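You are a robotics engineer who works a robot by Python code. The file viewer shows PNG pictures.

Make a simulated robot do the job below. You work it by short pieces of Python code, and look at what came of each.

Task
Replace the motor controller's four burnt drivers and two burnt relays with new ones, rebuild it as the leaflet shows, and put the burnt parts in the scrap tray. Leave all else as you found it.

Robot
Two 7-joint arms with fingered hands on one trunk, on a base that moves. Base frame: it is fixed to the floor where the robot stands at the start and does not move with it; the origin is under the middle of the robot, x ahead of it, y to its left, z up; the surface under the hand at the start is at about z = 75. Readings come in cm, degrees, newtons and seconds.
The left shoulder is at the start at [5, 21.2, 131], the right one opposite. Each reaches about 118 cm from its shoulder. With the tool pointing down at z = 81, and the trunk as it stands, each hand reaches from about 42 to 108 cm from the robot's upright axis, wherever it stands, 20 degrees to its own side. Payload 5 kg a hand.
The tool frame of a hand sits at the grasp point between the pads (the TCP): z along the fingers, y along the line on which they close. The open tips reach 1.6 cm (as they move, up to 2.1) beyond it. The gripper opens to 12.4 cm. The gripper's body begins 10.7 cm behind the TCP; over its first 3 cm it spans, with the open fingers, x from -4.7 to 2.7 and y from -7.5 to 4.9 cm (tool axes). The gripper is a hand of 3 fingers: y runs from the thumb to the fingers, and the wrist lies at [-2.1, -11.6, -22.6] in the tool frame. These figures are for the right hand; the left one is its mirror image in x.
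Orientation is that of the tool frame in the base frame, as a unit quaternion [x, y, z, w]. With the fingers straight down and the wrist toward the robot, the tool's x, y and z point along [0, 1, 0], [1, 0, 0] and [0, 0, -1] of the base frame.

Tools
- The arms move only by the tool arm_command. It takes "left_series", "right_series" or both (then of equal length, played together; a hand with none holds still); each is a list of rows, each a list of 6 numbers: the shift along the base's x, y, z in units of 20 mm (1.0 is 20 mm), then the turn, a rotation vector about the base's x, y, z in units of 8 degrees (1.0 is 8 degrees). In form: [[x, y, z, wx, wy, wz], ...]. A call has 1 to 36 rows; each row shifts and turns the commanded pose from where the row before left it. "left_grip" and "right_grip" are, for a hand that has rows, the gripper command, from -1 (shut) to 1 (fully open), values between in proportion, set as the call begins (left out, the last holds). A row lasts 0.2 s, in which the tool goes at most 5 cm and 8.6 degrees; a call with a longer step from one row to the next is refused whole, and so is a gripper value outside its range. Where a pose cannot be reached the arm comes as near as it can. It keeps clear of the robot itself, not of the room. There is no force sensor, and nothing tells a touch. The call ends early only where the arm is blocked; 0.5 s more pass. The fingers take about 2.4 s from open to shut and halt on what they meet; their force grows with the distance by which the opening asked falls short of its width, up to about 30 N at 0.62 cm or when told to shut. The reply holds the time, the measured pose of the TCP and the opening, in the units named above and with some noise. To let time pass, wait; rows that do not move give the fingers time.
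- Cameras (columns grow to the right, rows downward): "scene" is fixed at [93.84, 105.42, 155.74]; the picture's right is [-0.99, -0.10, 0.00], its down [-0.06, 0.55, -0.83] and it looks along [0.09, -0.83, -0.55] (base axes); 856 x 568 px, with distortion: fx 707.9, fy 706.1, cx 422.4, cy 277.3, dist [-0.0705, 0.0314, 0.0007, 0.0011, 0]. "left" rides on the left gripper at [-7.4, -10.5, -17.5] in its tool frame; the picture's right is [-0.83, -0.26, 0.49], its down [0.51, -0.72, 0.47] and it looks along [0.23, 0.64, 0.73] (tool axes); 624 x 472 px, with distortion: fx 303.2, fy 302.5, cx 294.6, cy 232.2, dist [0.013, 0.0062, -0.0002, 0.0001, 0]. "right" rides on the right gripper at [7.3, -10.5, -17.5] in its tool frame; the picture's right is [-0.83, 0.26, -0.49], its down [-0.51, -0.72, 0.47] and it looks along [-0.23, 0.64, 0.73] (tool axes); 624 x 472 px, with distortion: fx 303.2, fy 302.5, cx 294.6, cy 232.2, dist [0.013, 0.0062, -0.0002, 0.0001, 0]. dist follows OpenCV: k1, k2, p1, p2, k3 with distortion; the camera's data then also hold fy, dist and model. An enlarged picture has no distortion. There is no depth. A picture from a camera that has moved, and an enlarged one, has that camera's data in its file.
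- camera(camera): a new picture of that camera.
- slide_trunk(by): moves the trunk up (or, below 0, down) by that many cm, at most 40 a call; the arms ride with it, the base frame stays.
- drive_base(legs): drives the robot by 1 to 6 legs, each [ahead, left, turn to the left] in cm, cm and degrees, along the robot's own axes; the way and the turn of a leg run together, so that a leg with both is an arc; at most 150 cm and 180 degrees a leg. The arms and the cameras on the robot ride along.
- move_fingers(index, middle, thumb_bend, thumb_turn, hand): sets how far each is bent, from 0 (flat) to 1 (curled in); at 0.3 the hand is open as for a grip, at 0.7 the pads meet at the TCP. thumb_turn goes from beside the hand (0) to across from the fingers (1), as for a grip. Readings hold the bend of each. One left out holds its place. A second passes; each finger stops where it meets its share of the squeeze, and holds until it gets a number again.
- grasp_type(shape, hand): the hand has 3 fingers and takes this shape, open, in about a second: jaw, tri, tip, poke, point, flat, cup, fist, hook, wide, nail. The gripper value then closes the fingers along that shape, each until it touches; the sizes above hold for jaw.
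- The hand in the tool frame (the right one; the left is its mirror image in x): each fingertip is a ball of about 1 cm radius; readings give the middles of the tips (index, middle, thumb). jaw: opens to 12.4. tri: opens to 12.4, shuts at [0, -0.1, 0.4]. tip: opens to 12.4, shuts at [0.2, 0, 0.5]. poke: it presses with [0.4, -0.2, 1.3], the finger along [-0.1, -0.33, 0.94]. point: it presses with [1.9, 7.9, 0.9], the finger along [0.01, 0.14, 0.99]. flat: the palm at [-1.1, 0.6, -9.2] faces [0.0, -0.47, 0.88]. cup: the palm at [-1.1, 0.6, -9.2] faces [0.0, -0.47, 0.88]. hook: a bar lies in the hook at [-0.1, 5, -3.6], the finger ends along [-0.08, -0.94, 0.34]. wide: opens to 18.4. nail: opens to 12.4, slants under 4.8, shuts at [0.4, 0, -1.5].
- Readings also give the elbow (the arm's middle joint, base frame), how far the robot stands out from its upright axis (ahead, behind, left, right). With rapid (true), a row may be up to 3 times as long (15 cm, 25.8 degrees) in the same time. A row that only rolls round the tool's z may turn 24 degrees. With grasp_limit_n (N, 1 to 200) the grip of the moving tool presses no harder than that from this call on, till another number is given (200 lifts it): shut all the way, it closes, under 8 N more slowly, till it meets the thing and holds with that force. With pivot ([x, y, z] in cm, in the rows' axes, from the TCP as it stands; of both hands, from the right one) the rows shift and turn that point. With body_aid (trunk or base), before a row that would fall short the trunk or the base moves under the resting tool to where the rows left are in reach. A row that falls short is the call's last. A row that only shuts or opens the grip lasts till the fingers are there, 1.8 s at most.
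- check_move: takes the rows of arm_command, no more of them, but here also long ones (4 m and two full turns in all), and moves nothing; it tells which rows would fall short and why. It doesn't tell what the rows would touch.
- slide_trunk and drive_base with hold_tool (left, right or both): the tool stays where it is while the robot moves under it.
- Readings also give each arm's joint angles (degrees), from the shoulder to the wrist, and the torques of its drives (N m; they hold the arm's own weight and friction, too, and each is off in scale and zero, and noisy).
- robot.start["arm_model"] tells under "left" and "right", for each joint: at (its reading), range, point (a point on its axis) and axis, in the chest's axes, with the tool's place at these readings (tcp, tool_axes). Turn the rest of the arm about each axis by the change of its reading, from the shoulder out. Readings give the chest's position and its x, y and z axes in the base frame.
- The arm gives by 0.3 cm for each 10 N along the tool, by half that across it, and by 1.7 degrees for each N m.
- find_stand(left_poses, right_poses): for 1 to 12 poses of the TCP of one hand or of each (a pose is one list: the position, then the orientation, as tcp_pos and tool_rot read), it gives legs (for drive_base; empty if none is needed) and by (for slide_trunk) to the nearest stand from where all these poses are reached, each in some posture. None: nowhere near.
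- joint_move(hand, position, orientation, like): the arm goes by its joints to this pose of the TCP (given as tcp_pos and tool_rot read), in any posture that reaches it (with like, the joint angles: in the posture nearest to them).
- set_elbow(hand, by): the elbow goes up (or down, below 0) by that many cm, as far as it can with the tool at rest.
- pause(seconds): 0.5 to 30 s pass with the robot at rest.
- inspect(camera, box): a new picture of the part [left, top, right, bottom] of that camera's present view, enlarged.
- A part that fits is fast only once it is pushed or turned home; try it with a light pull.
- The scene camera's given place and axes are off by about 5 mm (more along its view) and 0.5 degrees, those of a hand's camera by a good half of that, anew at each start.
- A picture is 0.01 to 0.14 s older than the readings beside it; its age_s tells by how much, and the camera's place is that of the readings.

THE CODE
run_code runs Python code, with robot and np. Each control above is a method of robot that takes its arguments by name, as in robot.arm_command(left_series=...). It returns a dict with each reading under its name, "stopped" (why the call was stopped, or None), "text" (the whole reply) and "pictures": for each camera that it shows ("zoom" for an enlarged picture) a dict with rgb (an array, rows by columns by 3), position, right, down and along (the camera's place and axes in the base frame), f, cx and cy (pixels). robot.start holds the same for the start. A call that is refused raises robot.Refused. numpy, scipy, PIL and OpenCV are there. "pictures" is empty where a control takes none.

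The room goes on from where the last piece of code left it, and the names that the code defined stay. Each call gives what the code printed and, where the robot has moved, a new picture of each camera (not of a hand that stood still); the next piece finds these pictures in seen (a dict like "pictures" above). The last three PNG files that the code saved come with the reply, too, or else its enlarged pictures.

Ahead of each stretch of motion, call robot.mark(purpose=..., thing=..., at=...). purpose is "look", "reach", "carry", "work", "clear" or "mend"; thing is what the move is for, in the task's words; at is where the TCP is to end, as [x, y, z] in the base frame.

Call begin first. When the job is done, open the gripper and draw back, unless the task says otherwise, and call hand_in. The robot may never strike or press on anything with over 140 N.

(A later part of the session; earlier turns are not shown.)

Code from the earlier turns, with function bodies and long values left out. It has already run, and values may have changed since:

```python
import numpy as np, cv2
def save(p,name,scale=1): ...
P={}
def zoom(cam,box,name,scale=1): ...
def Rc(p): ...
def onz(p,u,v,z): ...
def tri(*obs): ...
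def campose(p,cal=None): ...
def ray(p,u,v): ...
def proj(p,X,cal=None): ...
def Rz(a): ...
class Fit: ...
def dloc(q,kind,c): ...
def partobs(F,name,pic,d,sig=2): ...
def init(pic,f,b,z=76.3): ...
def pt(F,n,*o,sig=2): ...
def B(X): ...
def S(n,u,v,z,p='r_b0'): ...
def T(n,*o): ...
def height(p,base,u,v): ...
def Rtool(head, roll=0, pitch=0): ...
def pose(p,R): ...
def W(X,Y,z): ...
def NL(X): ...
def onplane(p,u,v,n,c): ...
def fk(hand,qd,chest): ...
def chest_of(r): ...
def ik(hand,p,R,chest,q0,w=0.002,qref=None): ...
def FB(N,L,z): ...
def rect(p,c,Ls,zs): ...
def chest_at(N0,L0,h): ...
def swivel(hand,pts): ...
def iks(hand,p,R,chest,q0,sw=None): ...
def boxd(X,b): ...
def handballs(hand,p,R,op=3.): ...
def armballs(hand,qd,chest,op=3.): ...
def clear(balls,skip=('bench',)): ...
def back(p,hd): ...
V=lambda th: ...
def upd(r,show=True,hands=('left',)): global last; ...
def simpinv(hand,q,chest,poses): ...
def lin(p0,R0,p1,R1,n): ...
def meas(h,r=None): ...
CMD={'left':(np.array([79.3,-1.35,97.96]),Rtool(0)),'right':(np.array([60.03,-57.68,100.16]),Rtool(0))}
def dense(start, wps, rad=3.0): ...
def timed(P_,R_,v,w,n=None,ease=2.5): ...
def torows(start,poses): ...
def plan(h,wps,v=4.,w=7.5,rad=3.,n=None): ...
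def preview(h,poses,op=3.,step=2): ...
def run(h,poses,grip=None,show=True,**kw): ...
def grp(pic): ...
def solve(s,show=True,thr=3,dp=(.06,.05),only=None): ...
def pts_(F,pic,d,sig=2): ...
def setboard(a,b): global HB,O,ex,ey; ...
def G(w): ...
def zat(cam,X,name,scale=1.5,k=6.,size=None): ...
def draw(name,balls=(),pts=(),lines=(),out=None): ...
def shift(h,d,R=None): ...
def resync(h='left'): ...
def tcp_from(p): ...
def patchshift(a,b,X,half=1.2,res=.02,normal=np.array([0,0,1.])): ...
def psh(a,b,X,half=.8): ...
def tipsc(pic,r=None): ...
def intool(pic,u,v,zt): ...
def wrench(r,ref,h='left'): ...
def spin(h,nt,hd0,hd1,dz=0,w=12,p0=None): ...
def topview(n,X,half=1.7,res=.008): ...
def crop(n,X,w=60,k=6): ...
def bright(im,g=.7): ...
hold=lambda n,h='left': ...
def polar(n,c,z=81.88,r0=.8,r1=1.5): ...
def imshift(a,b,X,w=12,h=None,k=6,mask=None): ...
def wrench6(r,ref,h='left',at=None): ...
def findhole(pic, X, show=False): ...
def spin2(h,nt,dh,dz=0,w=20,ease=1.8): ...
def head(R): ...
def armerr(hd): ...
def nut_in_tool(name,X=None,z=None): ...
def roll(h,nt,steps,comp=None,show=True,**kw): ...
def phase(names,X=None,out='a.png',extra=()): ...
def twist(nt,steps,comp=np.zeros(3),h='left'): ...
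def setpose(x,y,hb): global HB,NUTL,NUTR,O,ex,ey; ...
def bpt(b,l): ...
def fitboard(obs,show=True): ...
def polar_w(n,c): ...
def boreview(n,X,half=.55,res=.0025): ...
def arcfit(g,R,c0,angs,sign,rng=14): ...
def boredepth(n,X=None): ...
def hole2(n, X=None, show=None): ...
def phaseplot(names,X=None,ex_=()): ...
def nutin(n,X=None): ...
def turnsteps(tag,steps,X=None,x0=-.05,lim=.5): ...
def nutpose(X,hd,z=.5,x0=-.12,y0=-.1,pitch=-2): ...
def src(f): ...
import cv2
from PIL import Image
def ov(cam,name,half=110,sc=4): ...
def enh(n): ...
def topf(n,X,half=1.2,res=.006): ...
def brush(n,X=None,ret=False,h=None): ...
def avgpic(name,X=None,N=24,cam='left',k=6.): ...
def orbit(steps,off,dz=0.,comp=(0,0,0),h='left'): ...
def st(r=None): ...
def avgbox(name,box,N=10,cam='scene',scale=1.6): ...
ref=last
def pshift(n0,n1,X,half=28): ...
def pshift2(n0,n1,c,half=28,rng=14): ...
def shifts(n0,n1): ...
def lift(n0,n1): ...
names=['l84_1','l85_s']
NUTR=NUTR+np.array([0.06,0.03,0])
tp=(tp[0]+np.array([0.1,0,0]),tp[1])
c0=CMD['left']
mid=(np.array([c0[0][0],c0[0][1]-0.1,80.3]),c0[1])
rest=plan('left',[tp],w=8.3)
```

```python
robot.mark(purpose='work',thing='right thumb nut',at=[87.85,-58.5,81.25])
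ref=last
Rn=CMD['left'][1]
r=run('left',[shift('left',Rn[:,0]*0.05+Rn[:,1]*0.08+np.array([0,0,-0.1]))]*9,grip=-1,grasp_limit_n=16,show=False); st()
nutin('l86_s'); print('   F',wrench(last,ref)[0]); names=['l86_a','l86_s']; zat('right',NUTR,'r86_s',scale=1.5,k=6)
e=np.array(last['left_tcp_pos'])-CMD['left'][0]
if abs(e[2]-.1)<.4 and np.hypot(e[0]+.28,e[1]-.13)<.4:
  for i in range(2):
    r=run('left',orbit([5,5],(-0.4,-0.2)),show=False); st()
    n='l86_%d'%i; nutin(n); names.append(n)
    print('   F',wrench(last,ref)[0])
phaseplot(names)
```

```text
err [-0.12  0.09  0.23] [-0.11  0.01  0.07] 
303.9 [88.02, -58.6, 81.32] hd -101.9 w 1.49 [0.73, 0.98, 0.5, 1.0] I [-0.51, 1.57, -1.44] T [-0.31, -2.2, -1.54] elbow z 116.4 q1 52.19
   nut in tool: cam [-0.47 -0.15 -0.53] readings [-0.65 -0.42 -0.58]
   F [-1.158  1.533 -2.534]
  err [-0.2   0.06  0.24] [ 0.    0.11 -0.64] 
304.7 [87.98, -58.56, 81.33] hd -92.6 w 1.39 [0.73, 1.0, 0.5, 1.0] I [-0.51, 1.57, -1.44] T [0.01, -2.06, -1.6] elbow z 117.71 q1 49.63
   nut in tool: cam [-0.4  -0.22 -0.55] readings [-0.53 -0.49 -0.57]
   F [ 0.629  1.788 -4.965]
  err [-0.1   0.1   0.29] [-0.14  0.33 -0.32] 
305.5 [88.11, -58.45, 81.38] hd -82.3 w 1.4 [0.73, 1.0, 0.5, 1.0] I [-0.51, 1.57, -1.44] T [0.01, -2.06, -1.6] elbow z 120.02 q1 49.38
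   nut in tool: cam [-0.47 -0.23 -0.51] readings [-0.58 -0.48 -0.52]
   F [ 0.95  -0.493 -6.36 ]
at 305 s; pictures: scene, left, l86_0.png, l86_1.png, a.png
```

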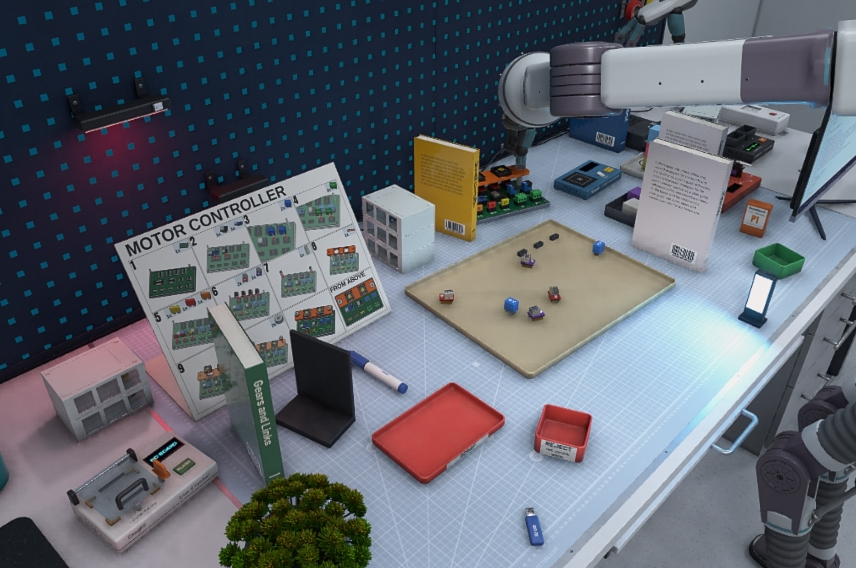

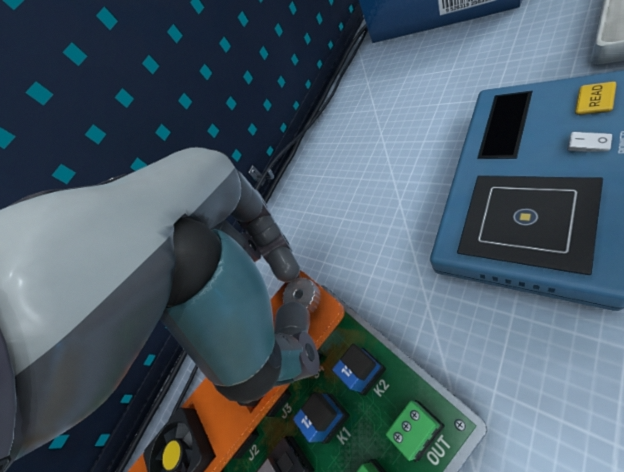

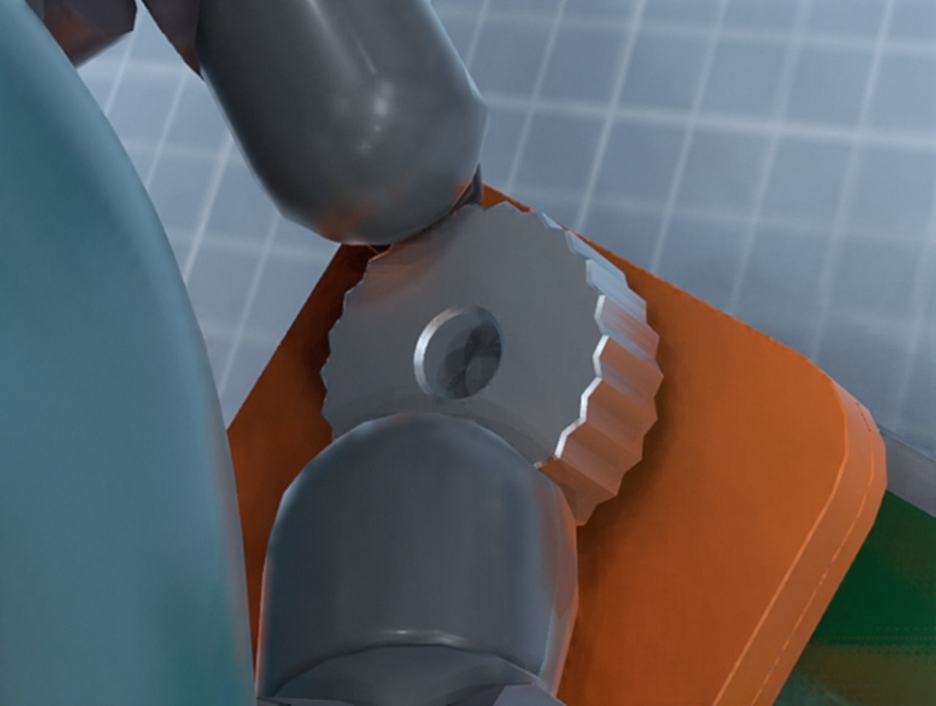

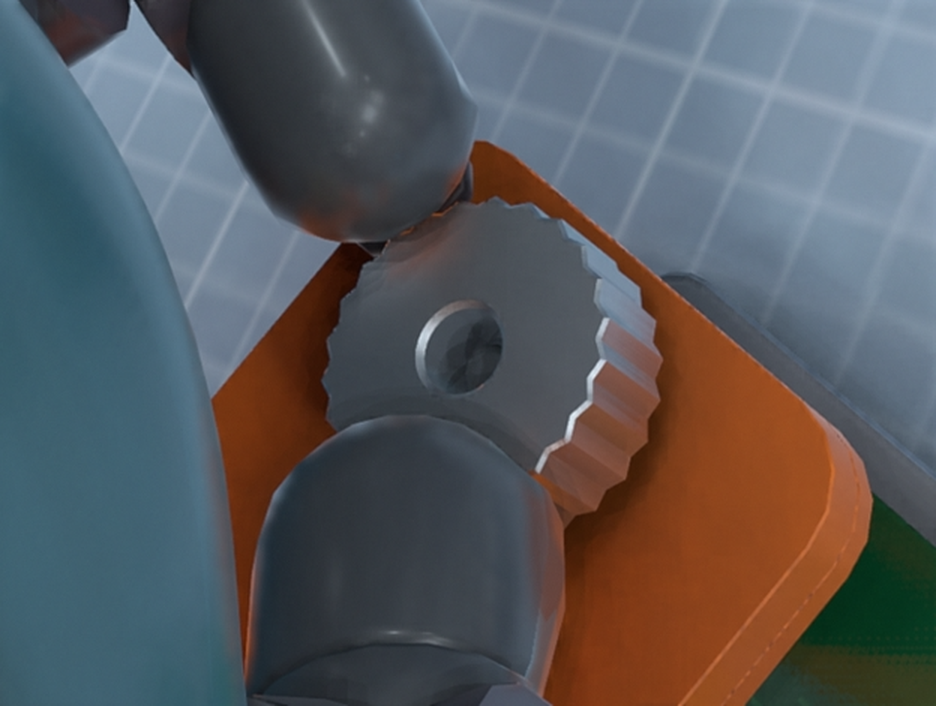

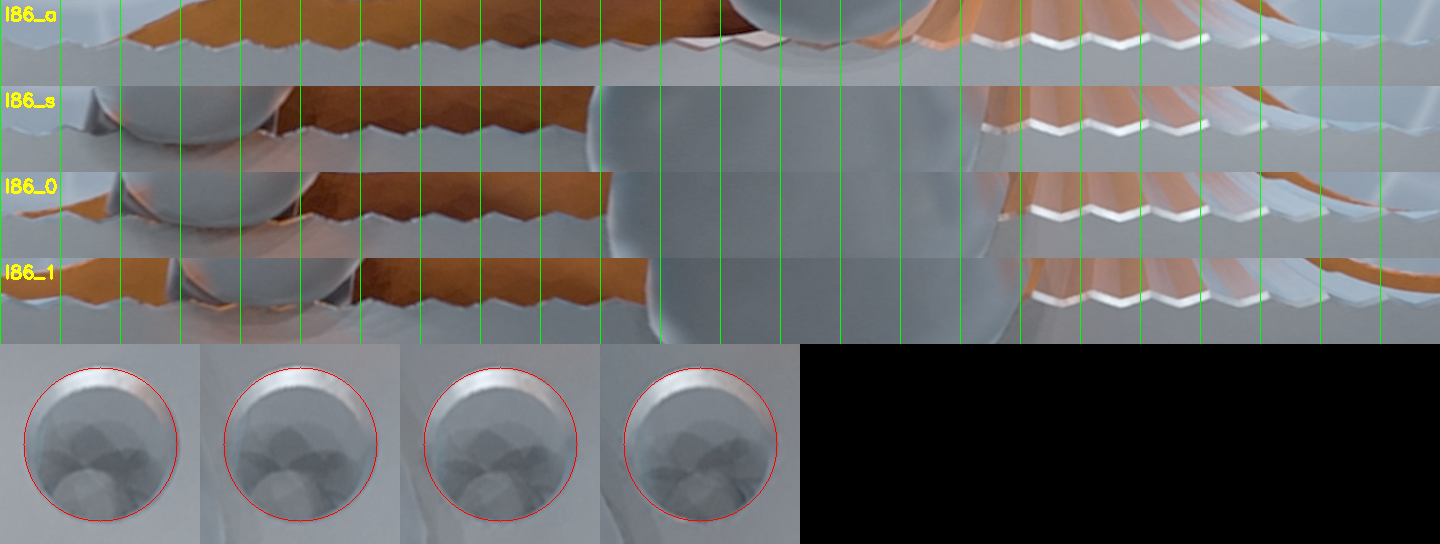

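```python
names=['l86_1']
r=run('left',hold(3),grip=-1,grasp_limit_n=30,show=False); st()
nutin('l87_s'); names.append('l87_s'); print('   F',wrench(last,ref)[0])
for i in range(2):
    e=np.array(last['left_tcp_pos'])-CMD['left'][0]
    if not(abs(e[2]-.1)<.6 and np.hypot(e[0]+.25,e[1]-.13)<.45): break
    r=run('left',orbit([5,5],(-0.4,-0.2)),show=False); st()
    n='l87_%d'%i; nutin(n); names.append(n)
    print('   F',wrench(last,ref)[0])
phaseplot(names)
```

```text
err [0.18 0.13 0.37] [-0.14  0.33 -0.09] 
306.3 [88.39, -58.42, 81.46] hd -82.1 w 1.35 [0.73, 1.0, 0.5, 1.0] I [-0.75, 1.59, -1.37] T [-0.22, -2.06, -1.56] elbow z 120.19 q1 47.56
   nut in tool: cam [-0.73 -0.19 -0.46] readings [-0.86 -0.49 -0.44]
   F [-2.992 -0.905 -7.029]
  err [-0.09  0.27  0.19] [-0.36  0.06 -0.05] 
307.2 [88.14, -58.2, 81.28] hd -72.1 w 1.31 [0.73, 1.0, 0.5, 1.0] I [-0.8, 1.64, -1.41] T [0.08, -2.12, -1.63] elbow z 121.59 q1 47.16
   nut in tool: cam [-0.63 -0.21 -0.5 ] readings [-0.59 -0.35 -0.62]
   F [ 0.678 -4.052 -9.826]
  err [-0.12  0.17  0.27] [-0.17  0.19 -0.46] 
308.0 [88.12, -58.23, 81.36] hd -62.5 w 1.27 [0.73, 1.0, 0.5, 1.0] I [-0.8, 1.64, -1.41] T [0.08, -2.12, -1.63] elbow z 121.62 q1 47.72
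   nut in tool: cam [-0.54 -0.19 -0.4 ] readings [-0.5  -0.46 -0.54]
   F [ 0.535 -4.457 -8.597]
at 308 s; pictures: scene, left, l87_0.png, l87_1.png, a.png
```

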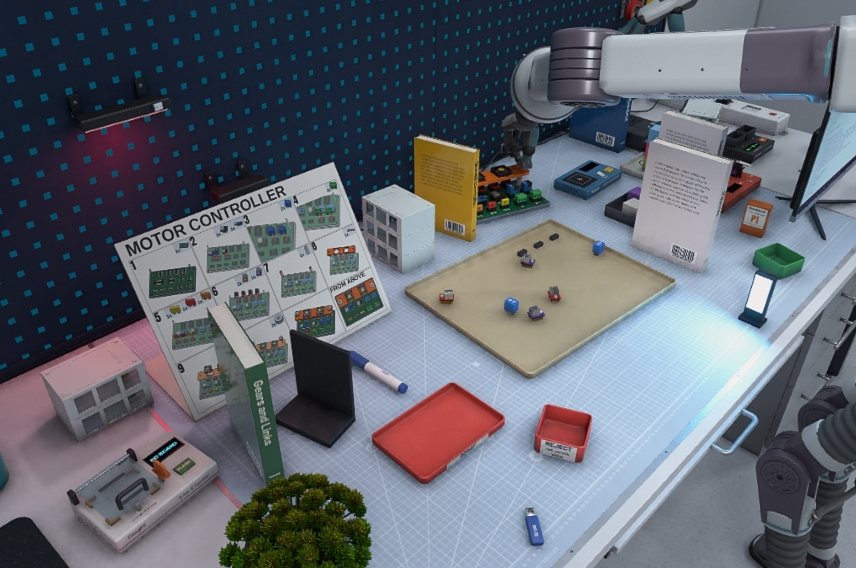

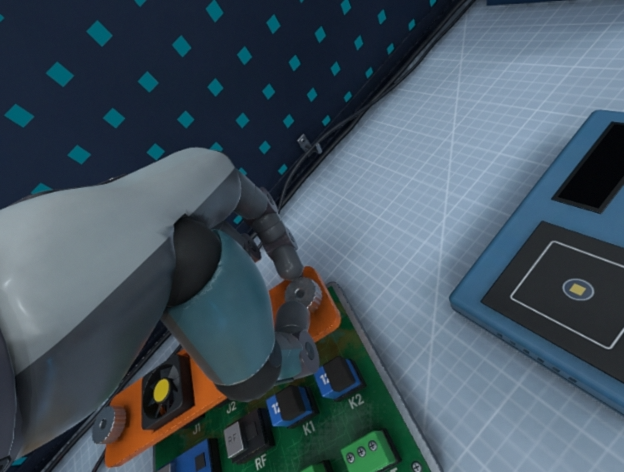

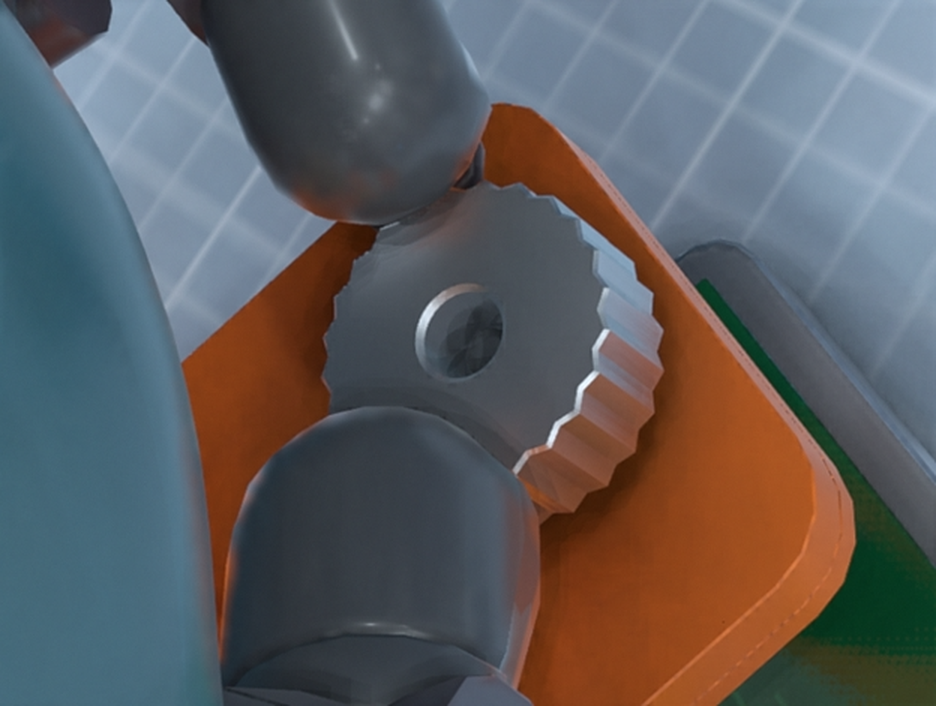

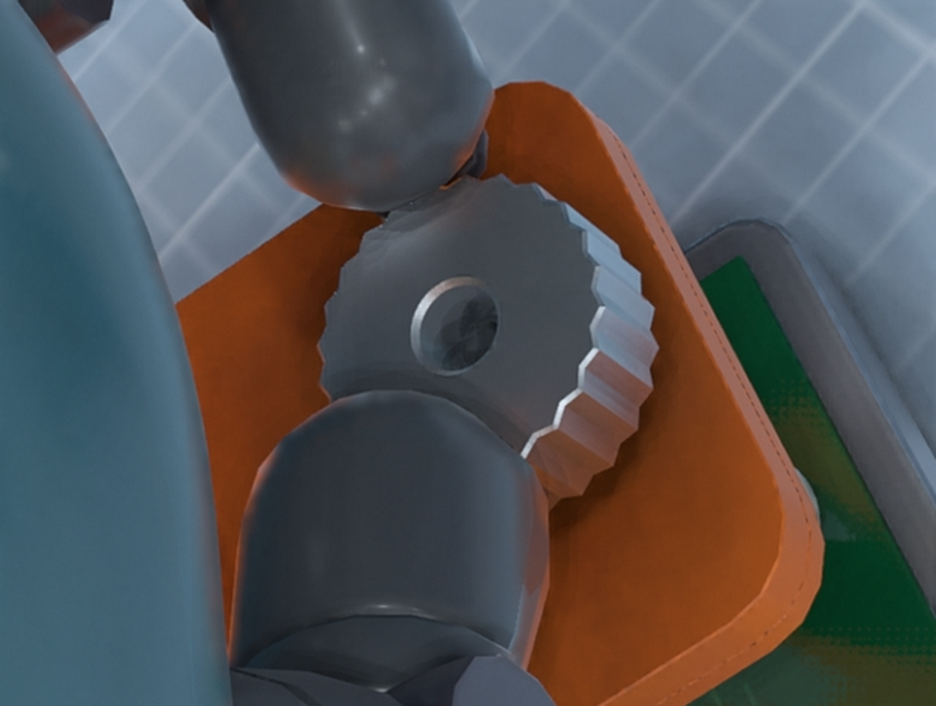

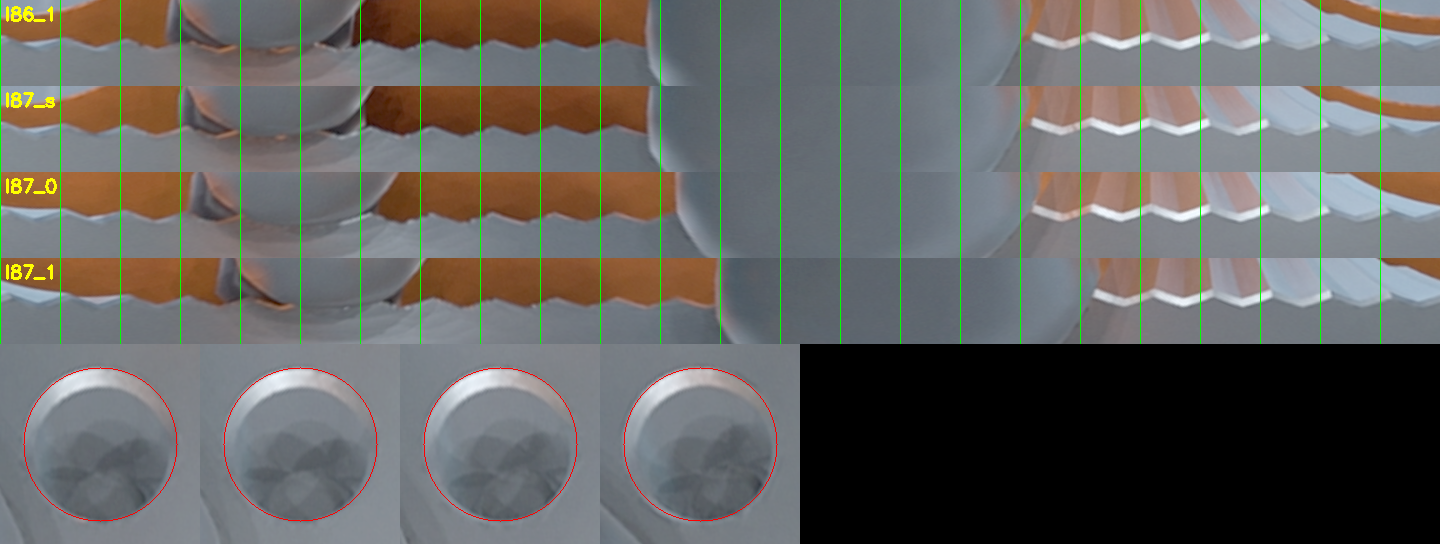

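```python
names=['l87_1']
for i in range(4):
    e=np.array(last['left_tcp_pos'])-CMD['left'][0]
    if not(abs(e[2]-.1)<.6 and np.hypot(e[0]+.25,e[1]-.13)<.5): break
    r=run('left',orbit([-5,-5],(-0.4,-0.2)),show=False); st()
    n='l88_%d'%i; nutin(n); names.append(n)
    print('   F',wrench(last,ref)[0])
phaseplot(names)
```

```text
err [0.2  0.15 0.23] [-0.17  0.32  0.06] 
308.7 [88.43, -58.32, 81.32] hd -71.9 w 1.29 [0.73, 1.0, 0.5, 1.0] I [-0.66, 1.6, -1.35] T [-0.38, -2.09, -1.57] elbow z 122.08 q1 45.5
   nut in tool: cam [-0.79 -0.28 -0.63] readings [-0.83 -0.55 -0.58]
   F [ -1.676  -6.154 -11.063]
  err [0.32 0.29 0.35] [-0.47  0.08  0.02] 
309.5 [88.53, -58.26, 81.44] hd -82.0 w 1.3 [0.73, 1.0, 0.5, 1.0] I [-0.66, 1.6, -1.35] T [-0.65, -2.16, -1.62] elbow z 120.57 q1 46.76
   nut in tool: cam [-0.88 -0.16 -0.41] readings [-1.02 -0.35 -0.46]
   F [-5.772 -2.508 -6.538]
at 310 s; pictures: scene, left, l88_0.png, l88_1.png, a.png
```

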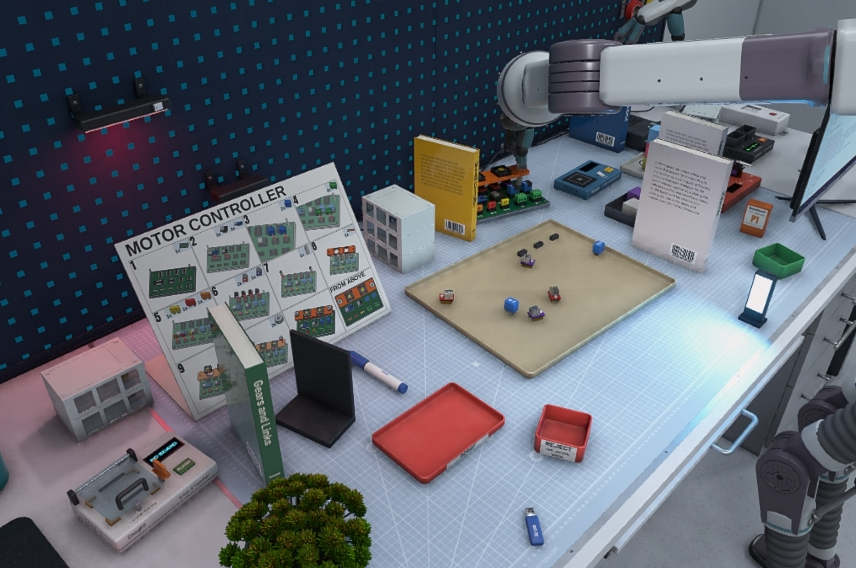

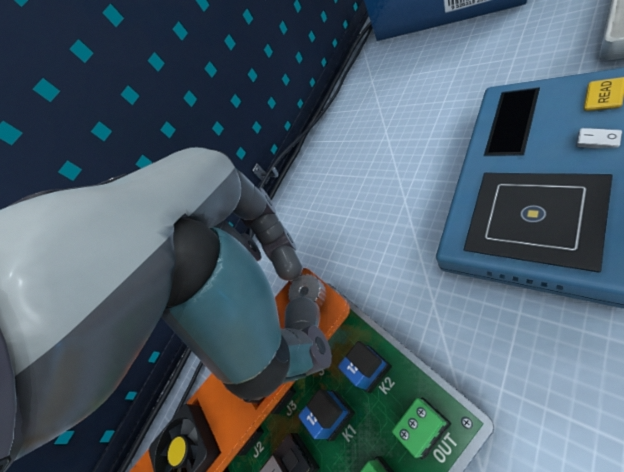

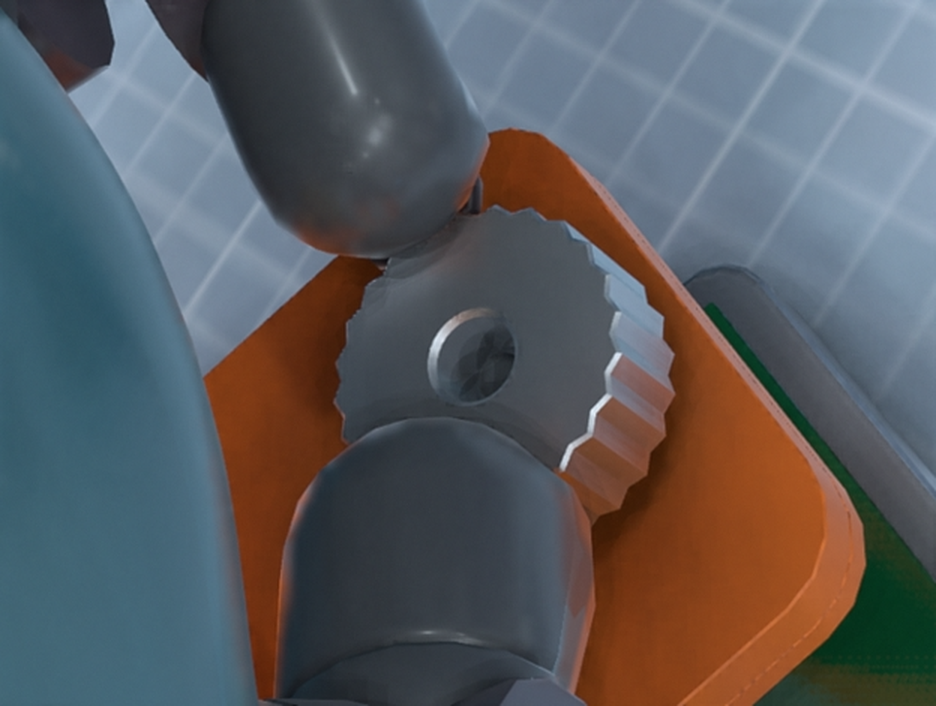

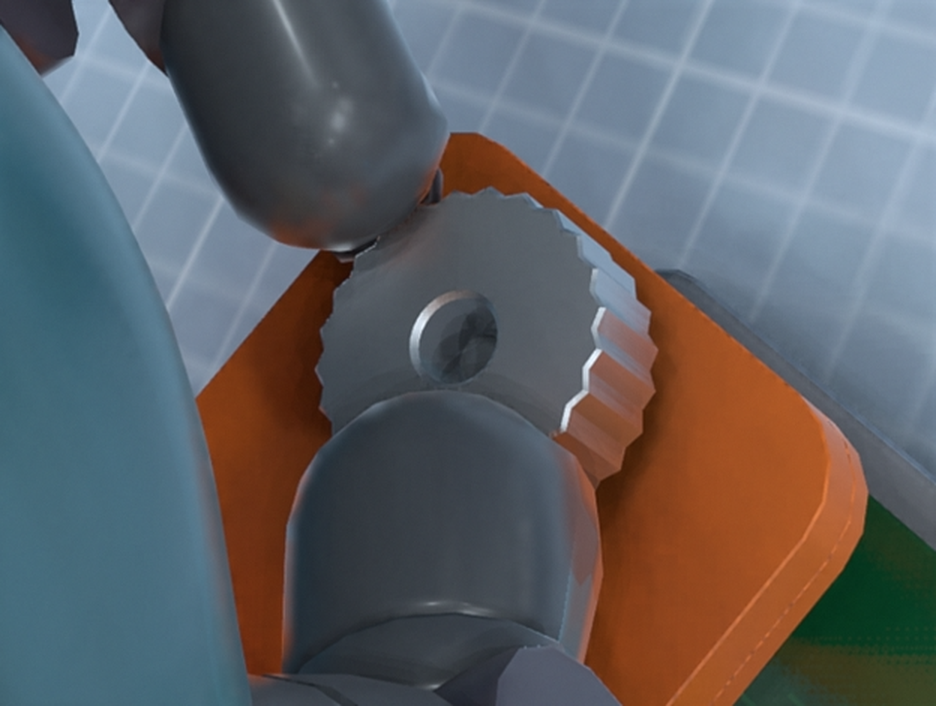

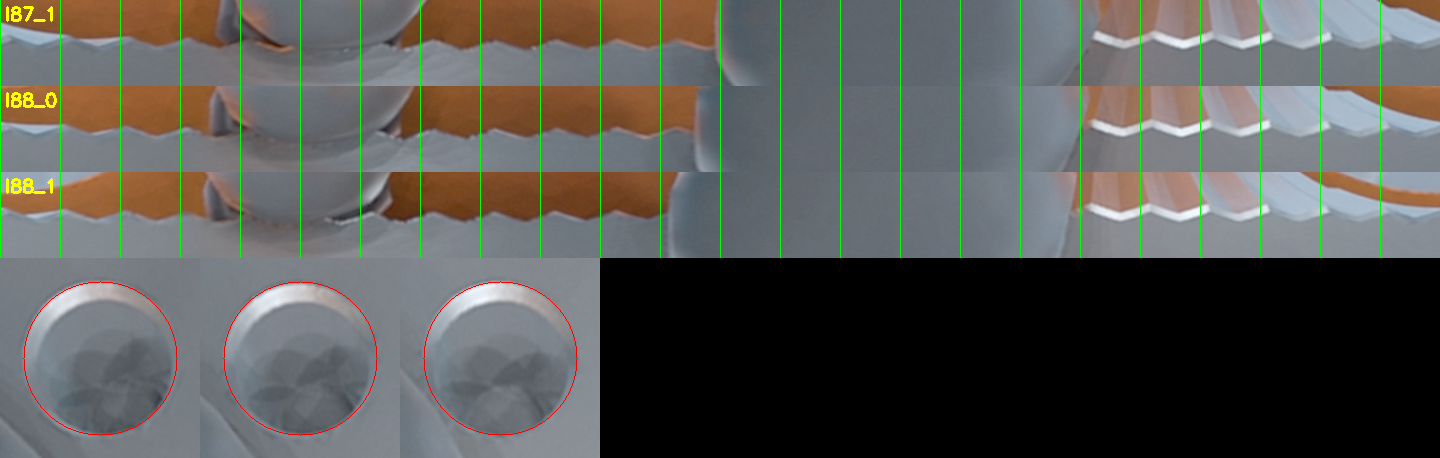

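```python
names=['l88_1']
for i in range(2):
    r=run('left',orbit([-5,-5],(-0.55,-0.2),comp=(0.12,0,0) if i==0 else (0,0,0)),show=False); st()
    n='l89_%d'%i; nutin(n); names.append(n)
    print('   F',wrench(last,ref)[0])
    e=np.array(last['left_tcp_pos'])-CMD['left'][0]
    if not(abs(e[2]-.1)<.6 and np.hypot(e[0]+.25,e[1]-.13)<.7): break
phaseplot(names)
```

```text
err [0.21 0.14 0.3 ] [-0.46  0.01  0.17] 
310.3 [88.51, -58.51, 81.39] hd -91.8 w 1.26 [0.73, 1.0, 0.5, 1.0] I [-0.71, 1.57, -1.31] T [-0.88, -2.11, -1.59] elbow z 118.87 q1 47.23
   nut in tool: cam [-0.98 -0.17 -0.46] readings [-1.05 -0.42 -0.52]
   F [-8.011  0.916 -4.8  ]
  err [0.   0.19 0.45] [-0.32  0.26  0.52] 
311.1 [88.26, -58.55, 81.54] hd -101.5 w 1.21 [0.73, 1.0, 0.5, 1.0] I [-0.71, 1.57, -1.31] T [-0.95, -2.0, -1.49] elbow z 116.88 q1 45.8
   nut in tool: cam [-0.76 -0.09 -0.32] readings [-0.87 -0.33 -0.36]
   F [-7.431  1.893 -7.096]
at 311 s; pictures: scene, left, l89_0.png, l89_1.png, a.png
```

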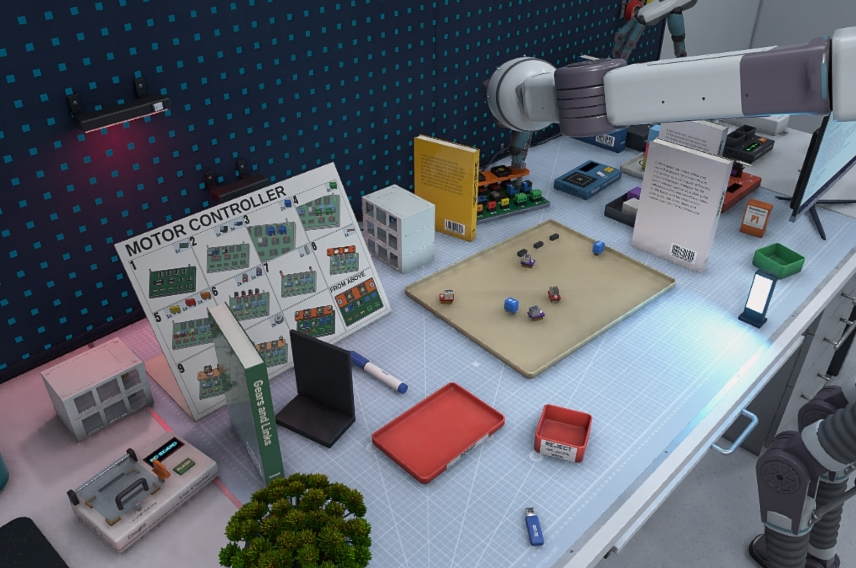

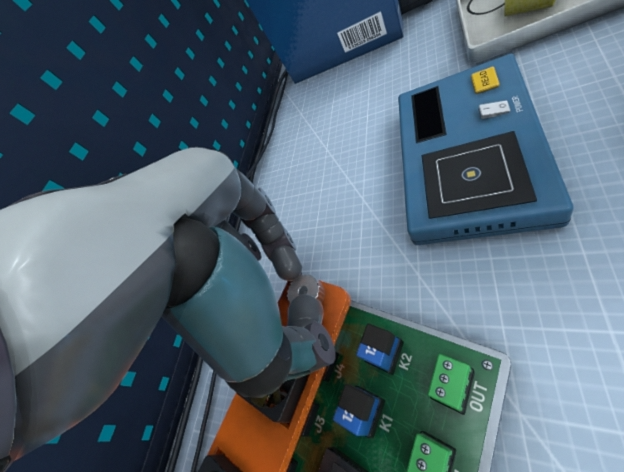

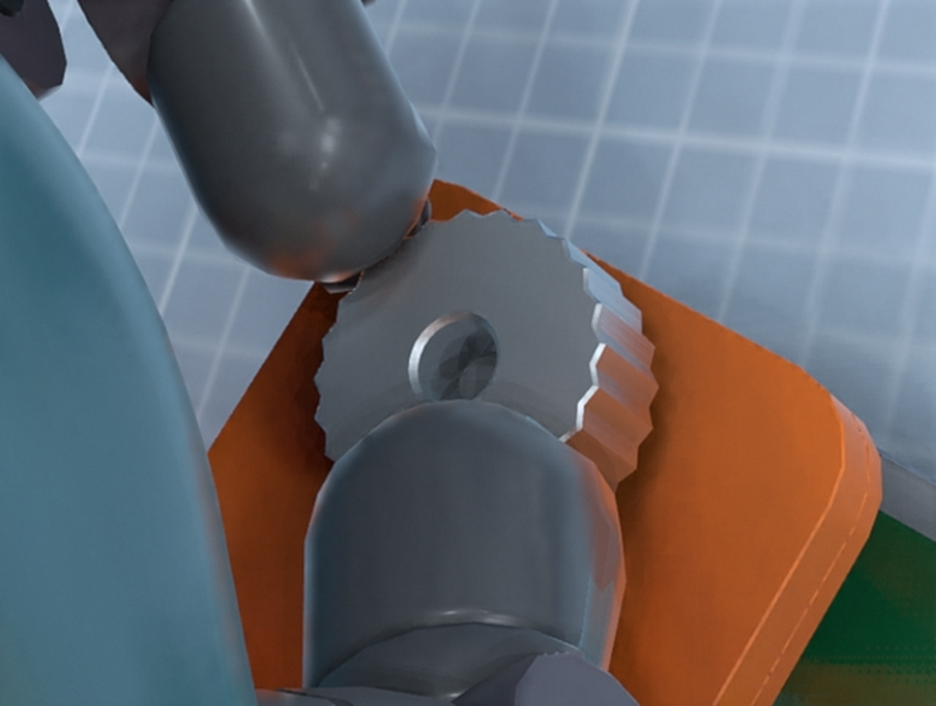

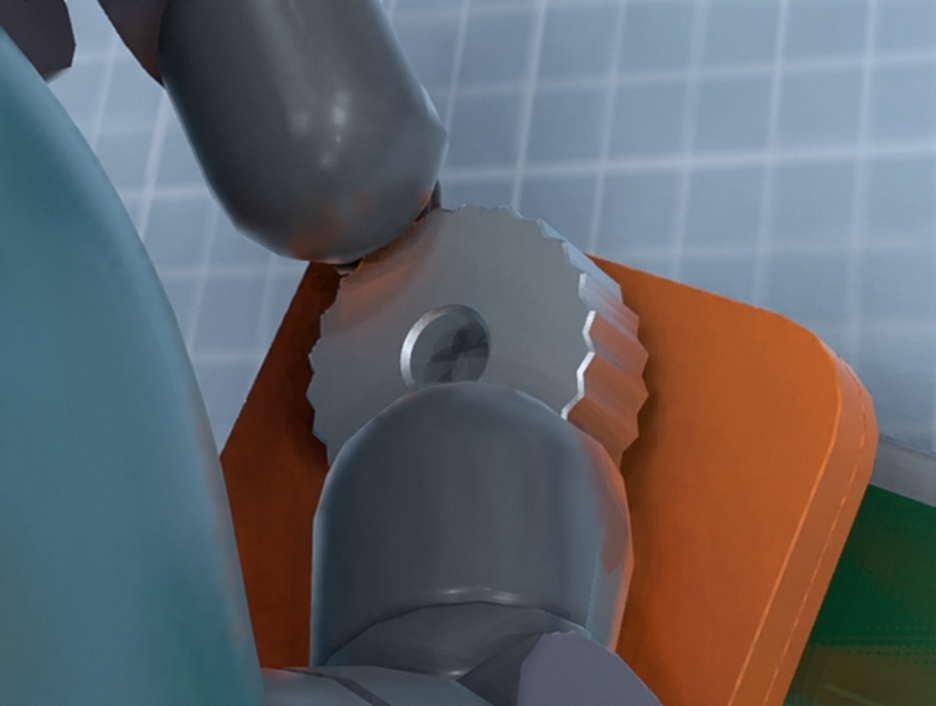

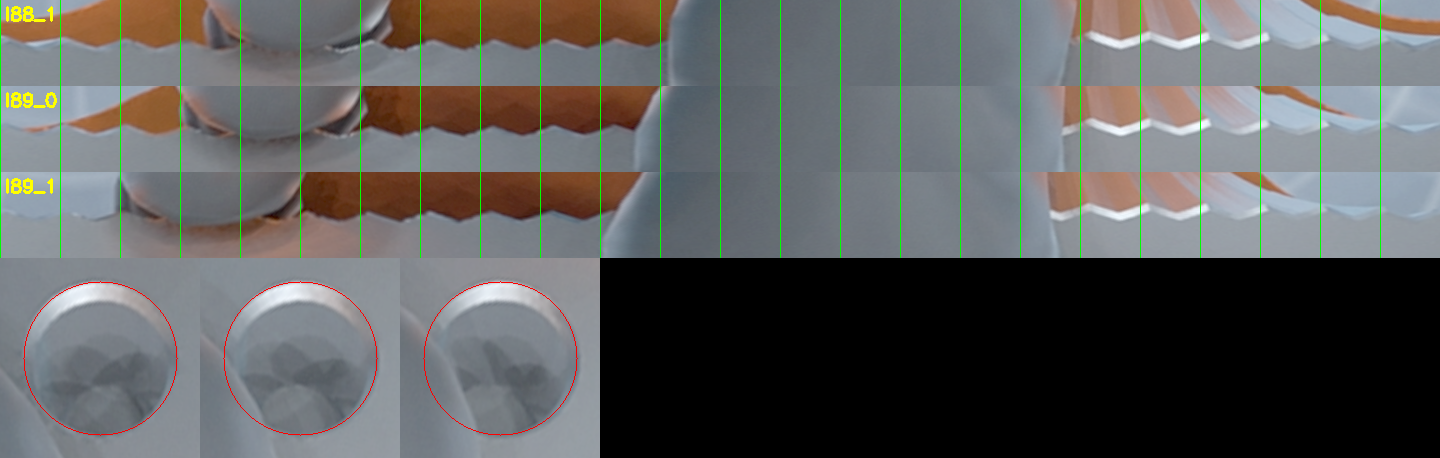

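```python
robot.mark(purpose='clear',thing='right thumb nut',at=[88.0,-58.6,81.3])
r=run('left',hold(1),grip=G(3.4),show=False); st()
print([k for k in P if k[0] in 'lrs' and k[1:3].isdigit() and 44<=int(k[1:3])<=67])
```

```text
err [-0.2   0.05  0.03] [-0.33  0.15  0.18] 
312.7 [88.06, -58.69, 81.12] hd -101.8 w 3.52 [0.7, 0.93, 0.5, 1.0] I [-0.46, 2.65, -1.44] T [-0.25, -2.9, -1.65] elbow z 116.83 q1 54.93
['l44_0', 'l44_1', 'l44_2', 'l44_3', 'l44_4', 'l44_5', 'l44_6', 'l44_7', 'l44_8', 'l44_9', 'l45_0', 'l45_1', 'l45_2', 'l45_3', 'l45_4', 'l45_5', 'r45_a', 'l46_0', 'l46_1', 'l47_0', 'l47_1', 'l47_2', 'l47_3', 'l48_a', 'l48_z', 'l49_a', 'r49_a', 'l50_0', 'l50_1', 'l50_2', 'l50_3', 'l50_4', 'l50_5', 'l50_6', 'l51_0', 'l51_1', 'l52_a', 'l53_s', 'l53_0', 'l53_1', 'l53_2', 'l53_3', 'l53_4', 'l54_a', 'l55_s', 'l55_0', 'l55_1', 'l56_0', 'l56_1', 'l56_2', 'l56_3', 'l56_4', 'l56_5', 'l57_a', 'l58_s', 'l58_0', 'l59_a', 'l60_s', 'l60_0', 'l61_a', 'l62_s', 'l62_0', 'l62_1', 'l62_2', 'l62_3', 'l62_4', 'l62_5', 'l62_6', 'l62_7', 'l62_8', 'l62_9', 'l62_10', 'l62_11', 'l63_a', 'l64_r', 'l64_s', 'l64_0', 'l64_1', 'l64_2', 'l64_3', 'l65_0', 'l65_1', 'l66_a', 'l67_q', 'l67_r', 'l67_s', 'l67_0', 'l67_1', 'l67_2', 'l67_3']
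at 313 s; pictures: scene, left
```

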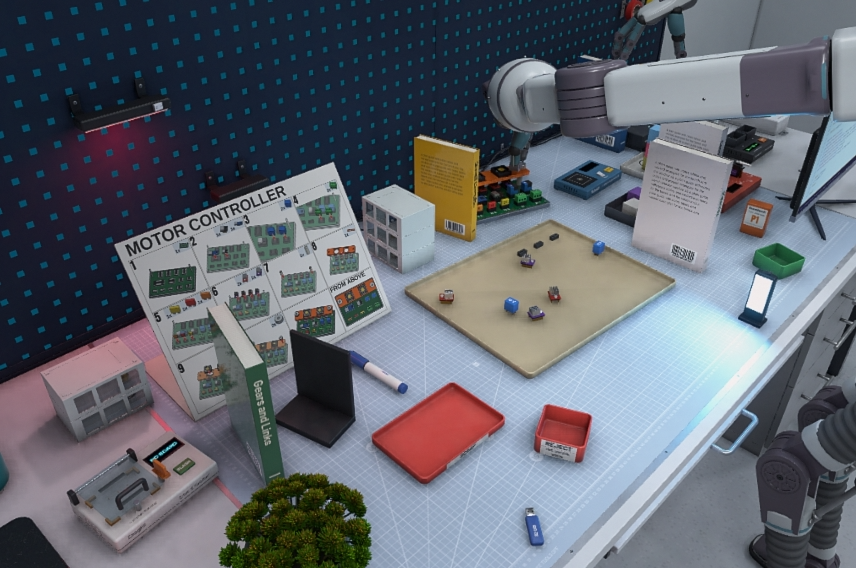

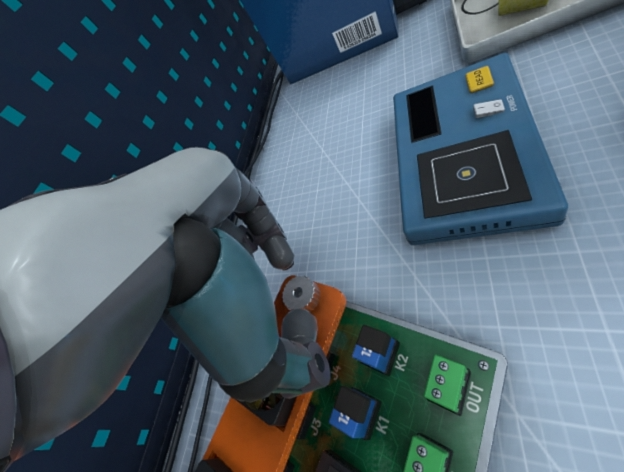

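```python
XO=np.array([87.55,-57.97,81.9])
def pp2(names,X,out):
    rows=[]
    for n in names:
        h=hole2(n,X); im=bright(polar(n,h,r0=.8,r1=1.45),.6).copy(); cv2.putText(im,n,(5,20),0,.6,(255,255,0),2); rows.append(im)
    im=np.vstack(rows)
    for x in range(0,im.shape[1],60): cv2.line(im,(x,0),(x,im.shape[0]),(0,255,0),1)
    Image.fromarray(im).save(out)
pp2(['l49_a']+['l50_%d'%i for i in range(7)]+['l51_0','l51_1'],XO,'a.png')
pp2(['l52_a','l53_s']+['l53_%d'%i for i in range(5)]+['l54_a'],XO,'b.png')
Image.fromarray(np.vstack([np.hstack([P[n]['rgb'][:470,:620] for n in ['l50_0','l50_1']]),np.hstack([P[n]['rgb'][:470,:620] for n in ['l50_3','l50_5']])])).save('c.png')
```

```text
at 313 s; pictures: a.png, b.png, c.png
```

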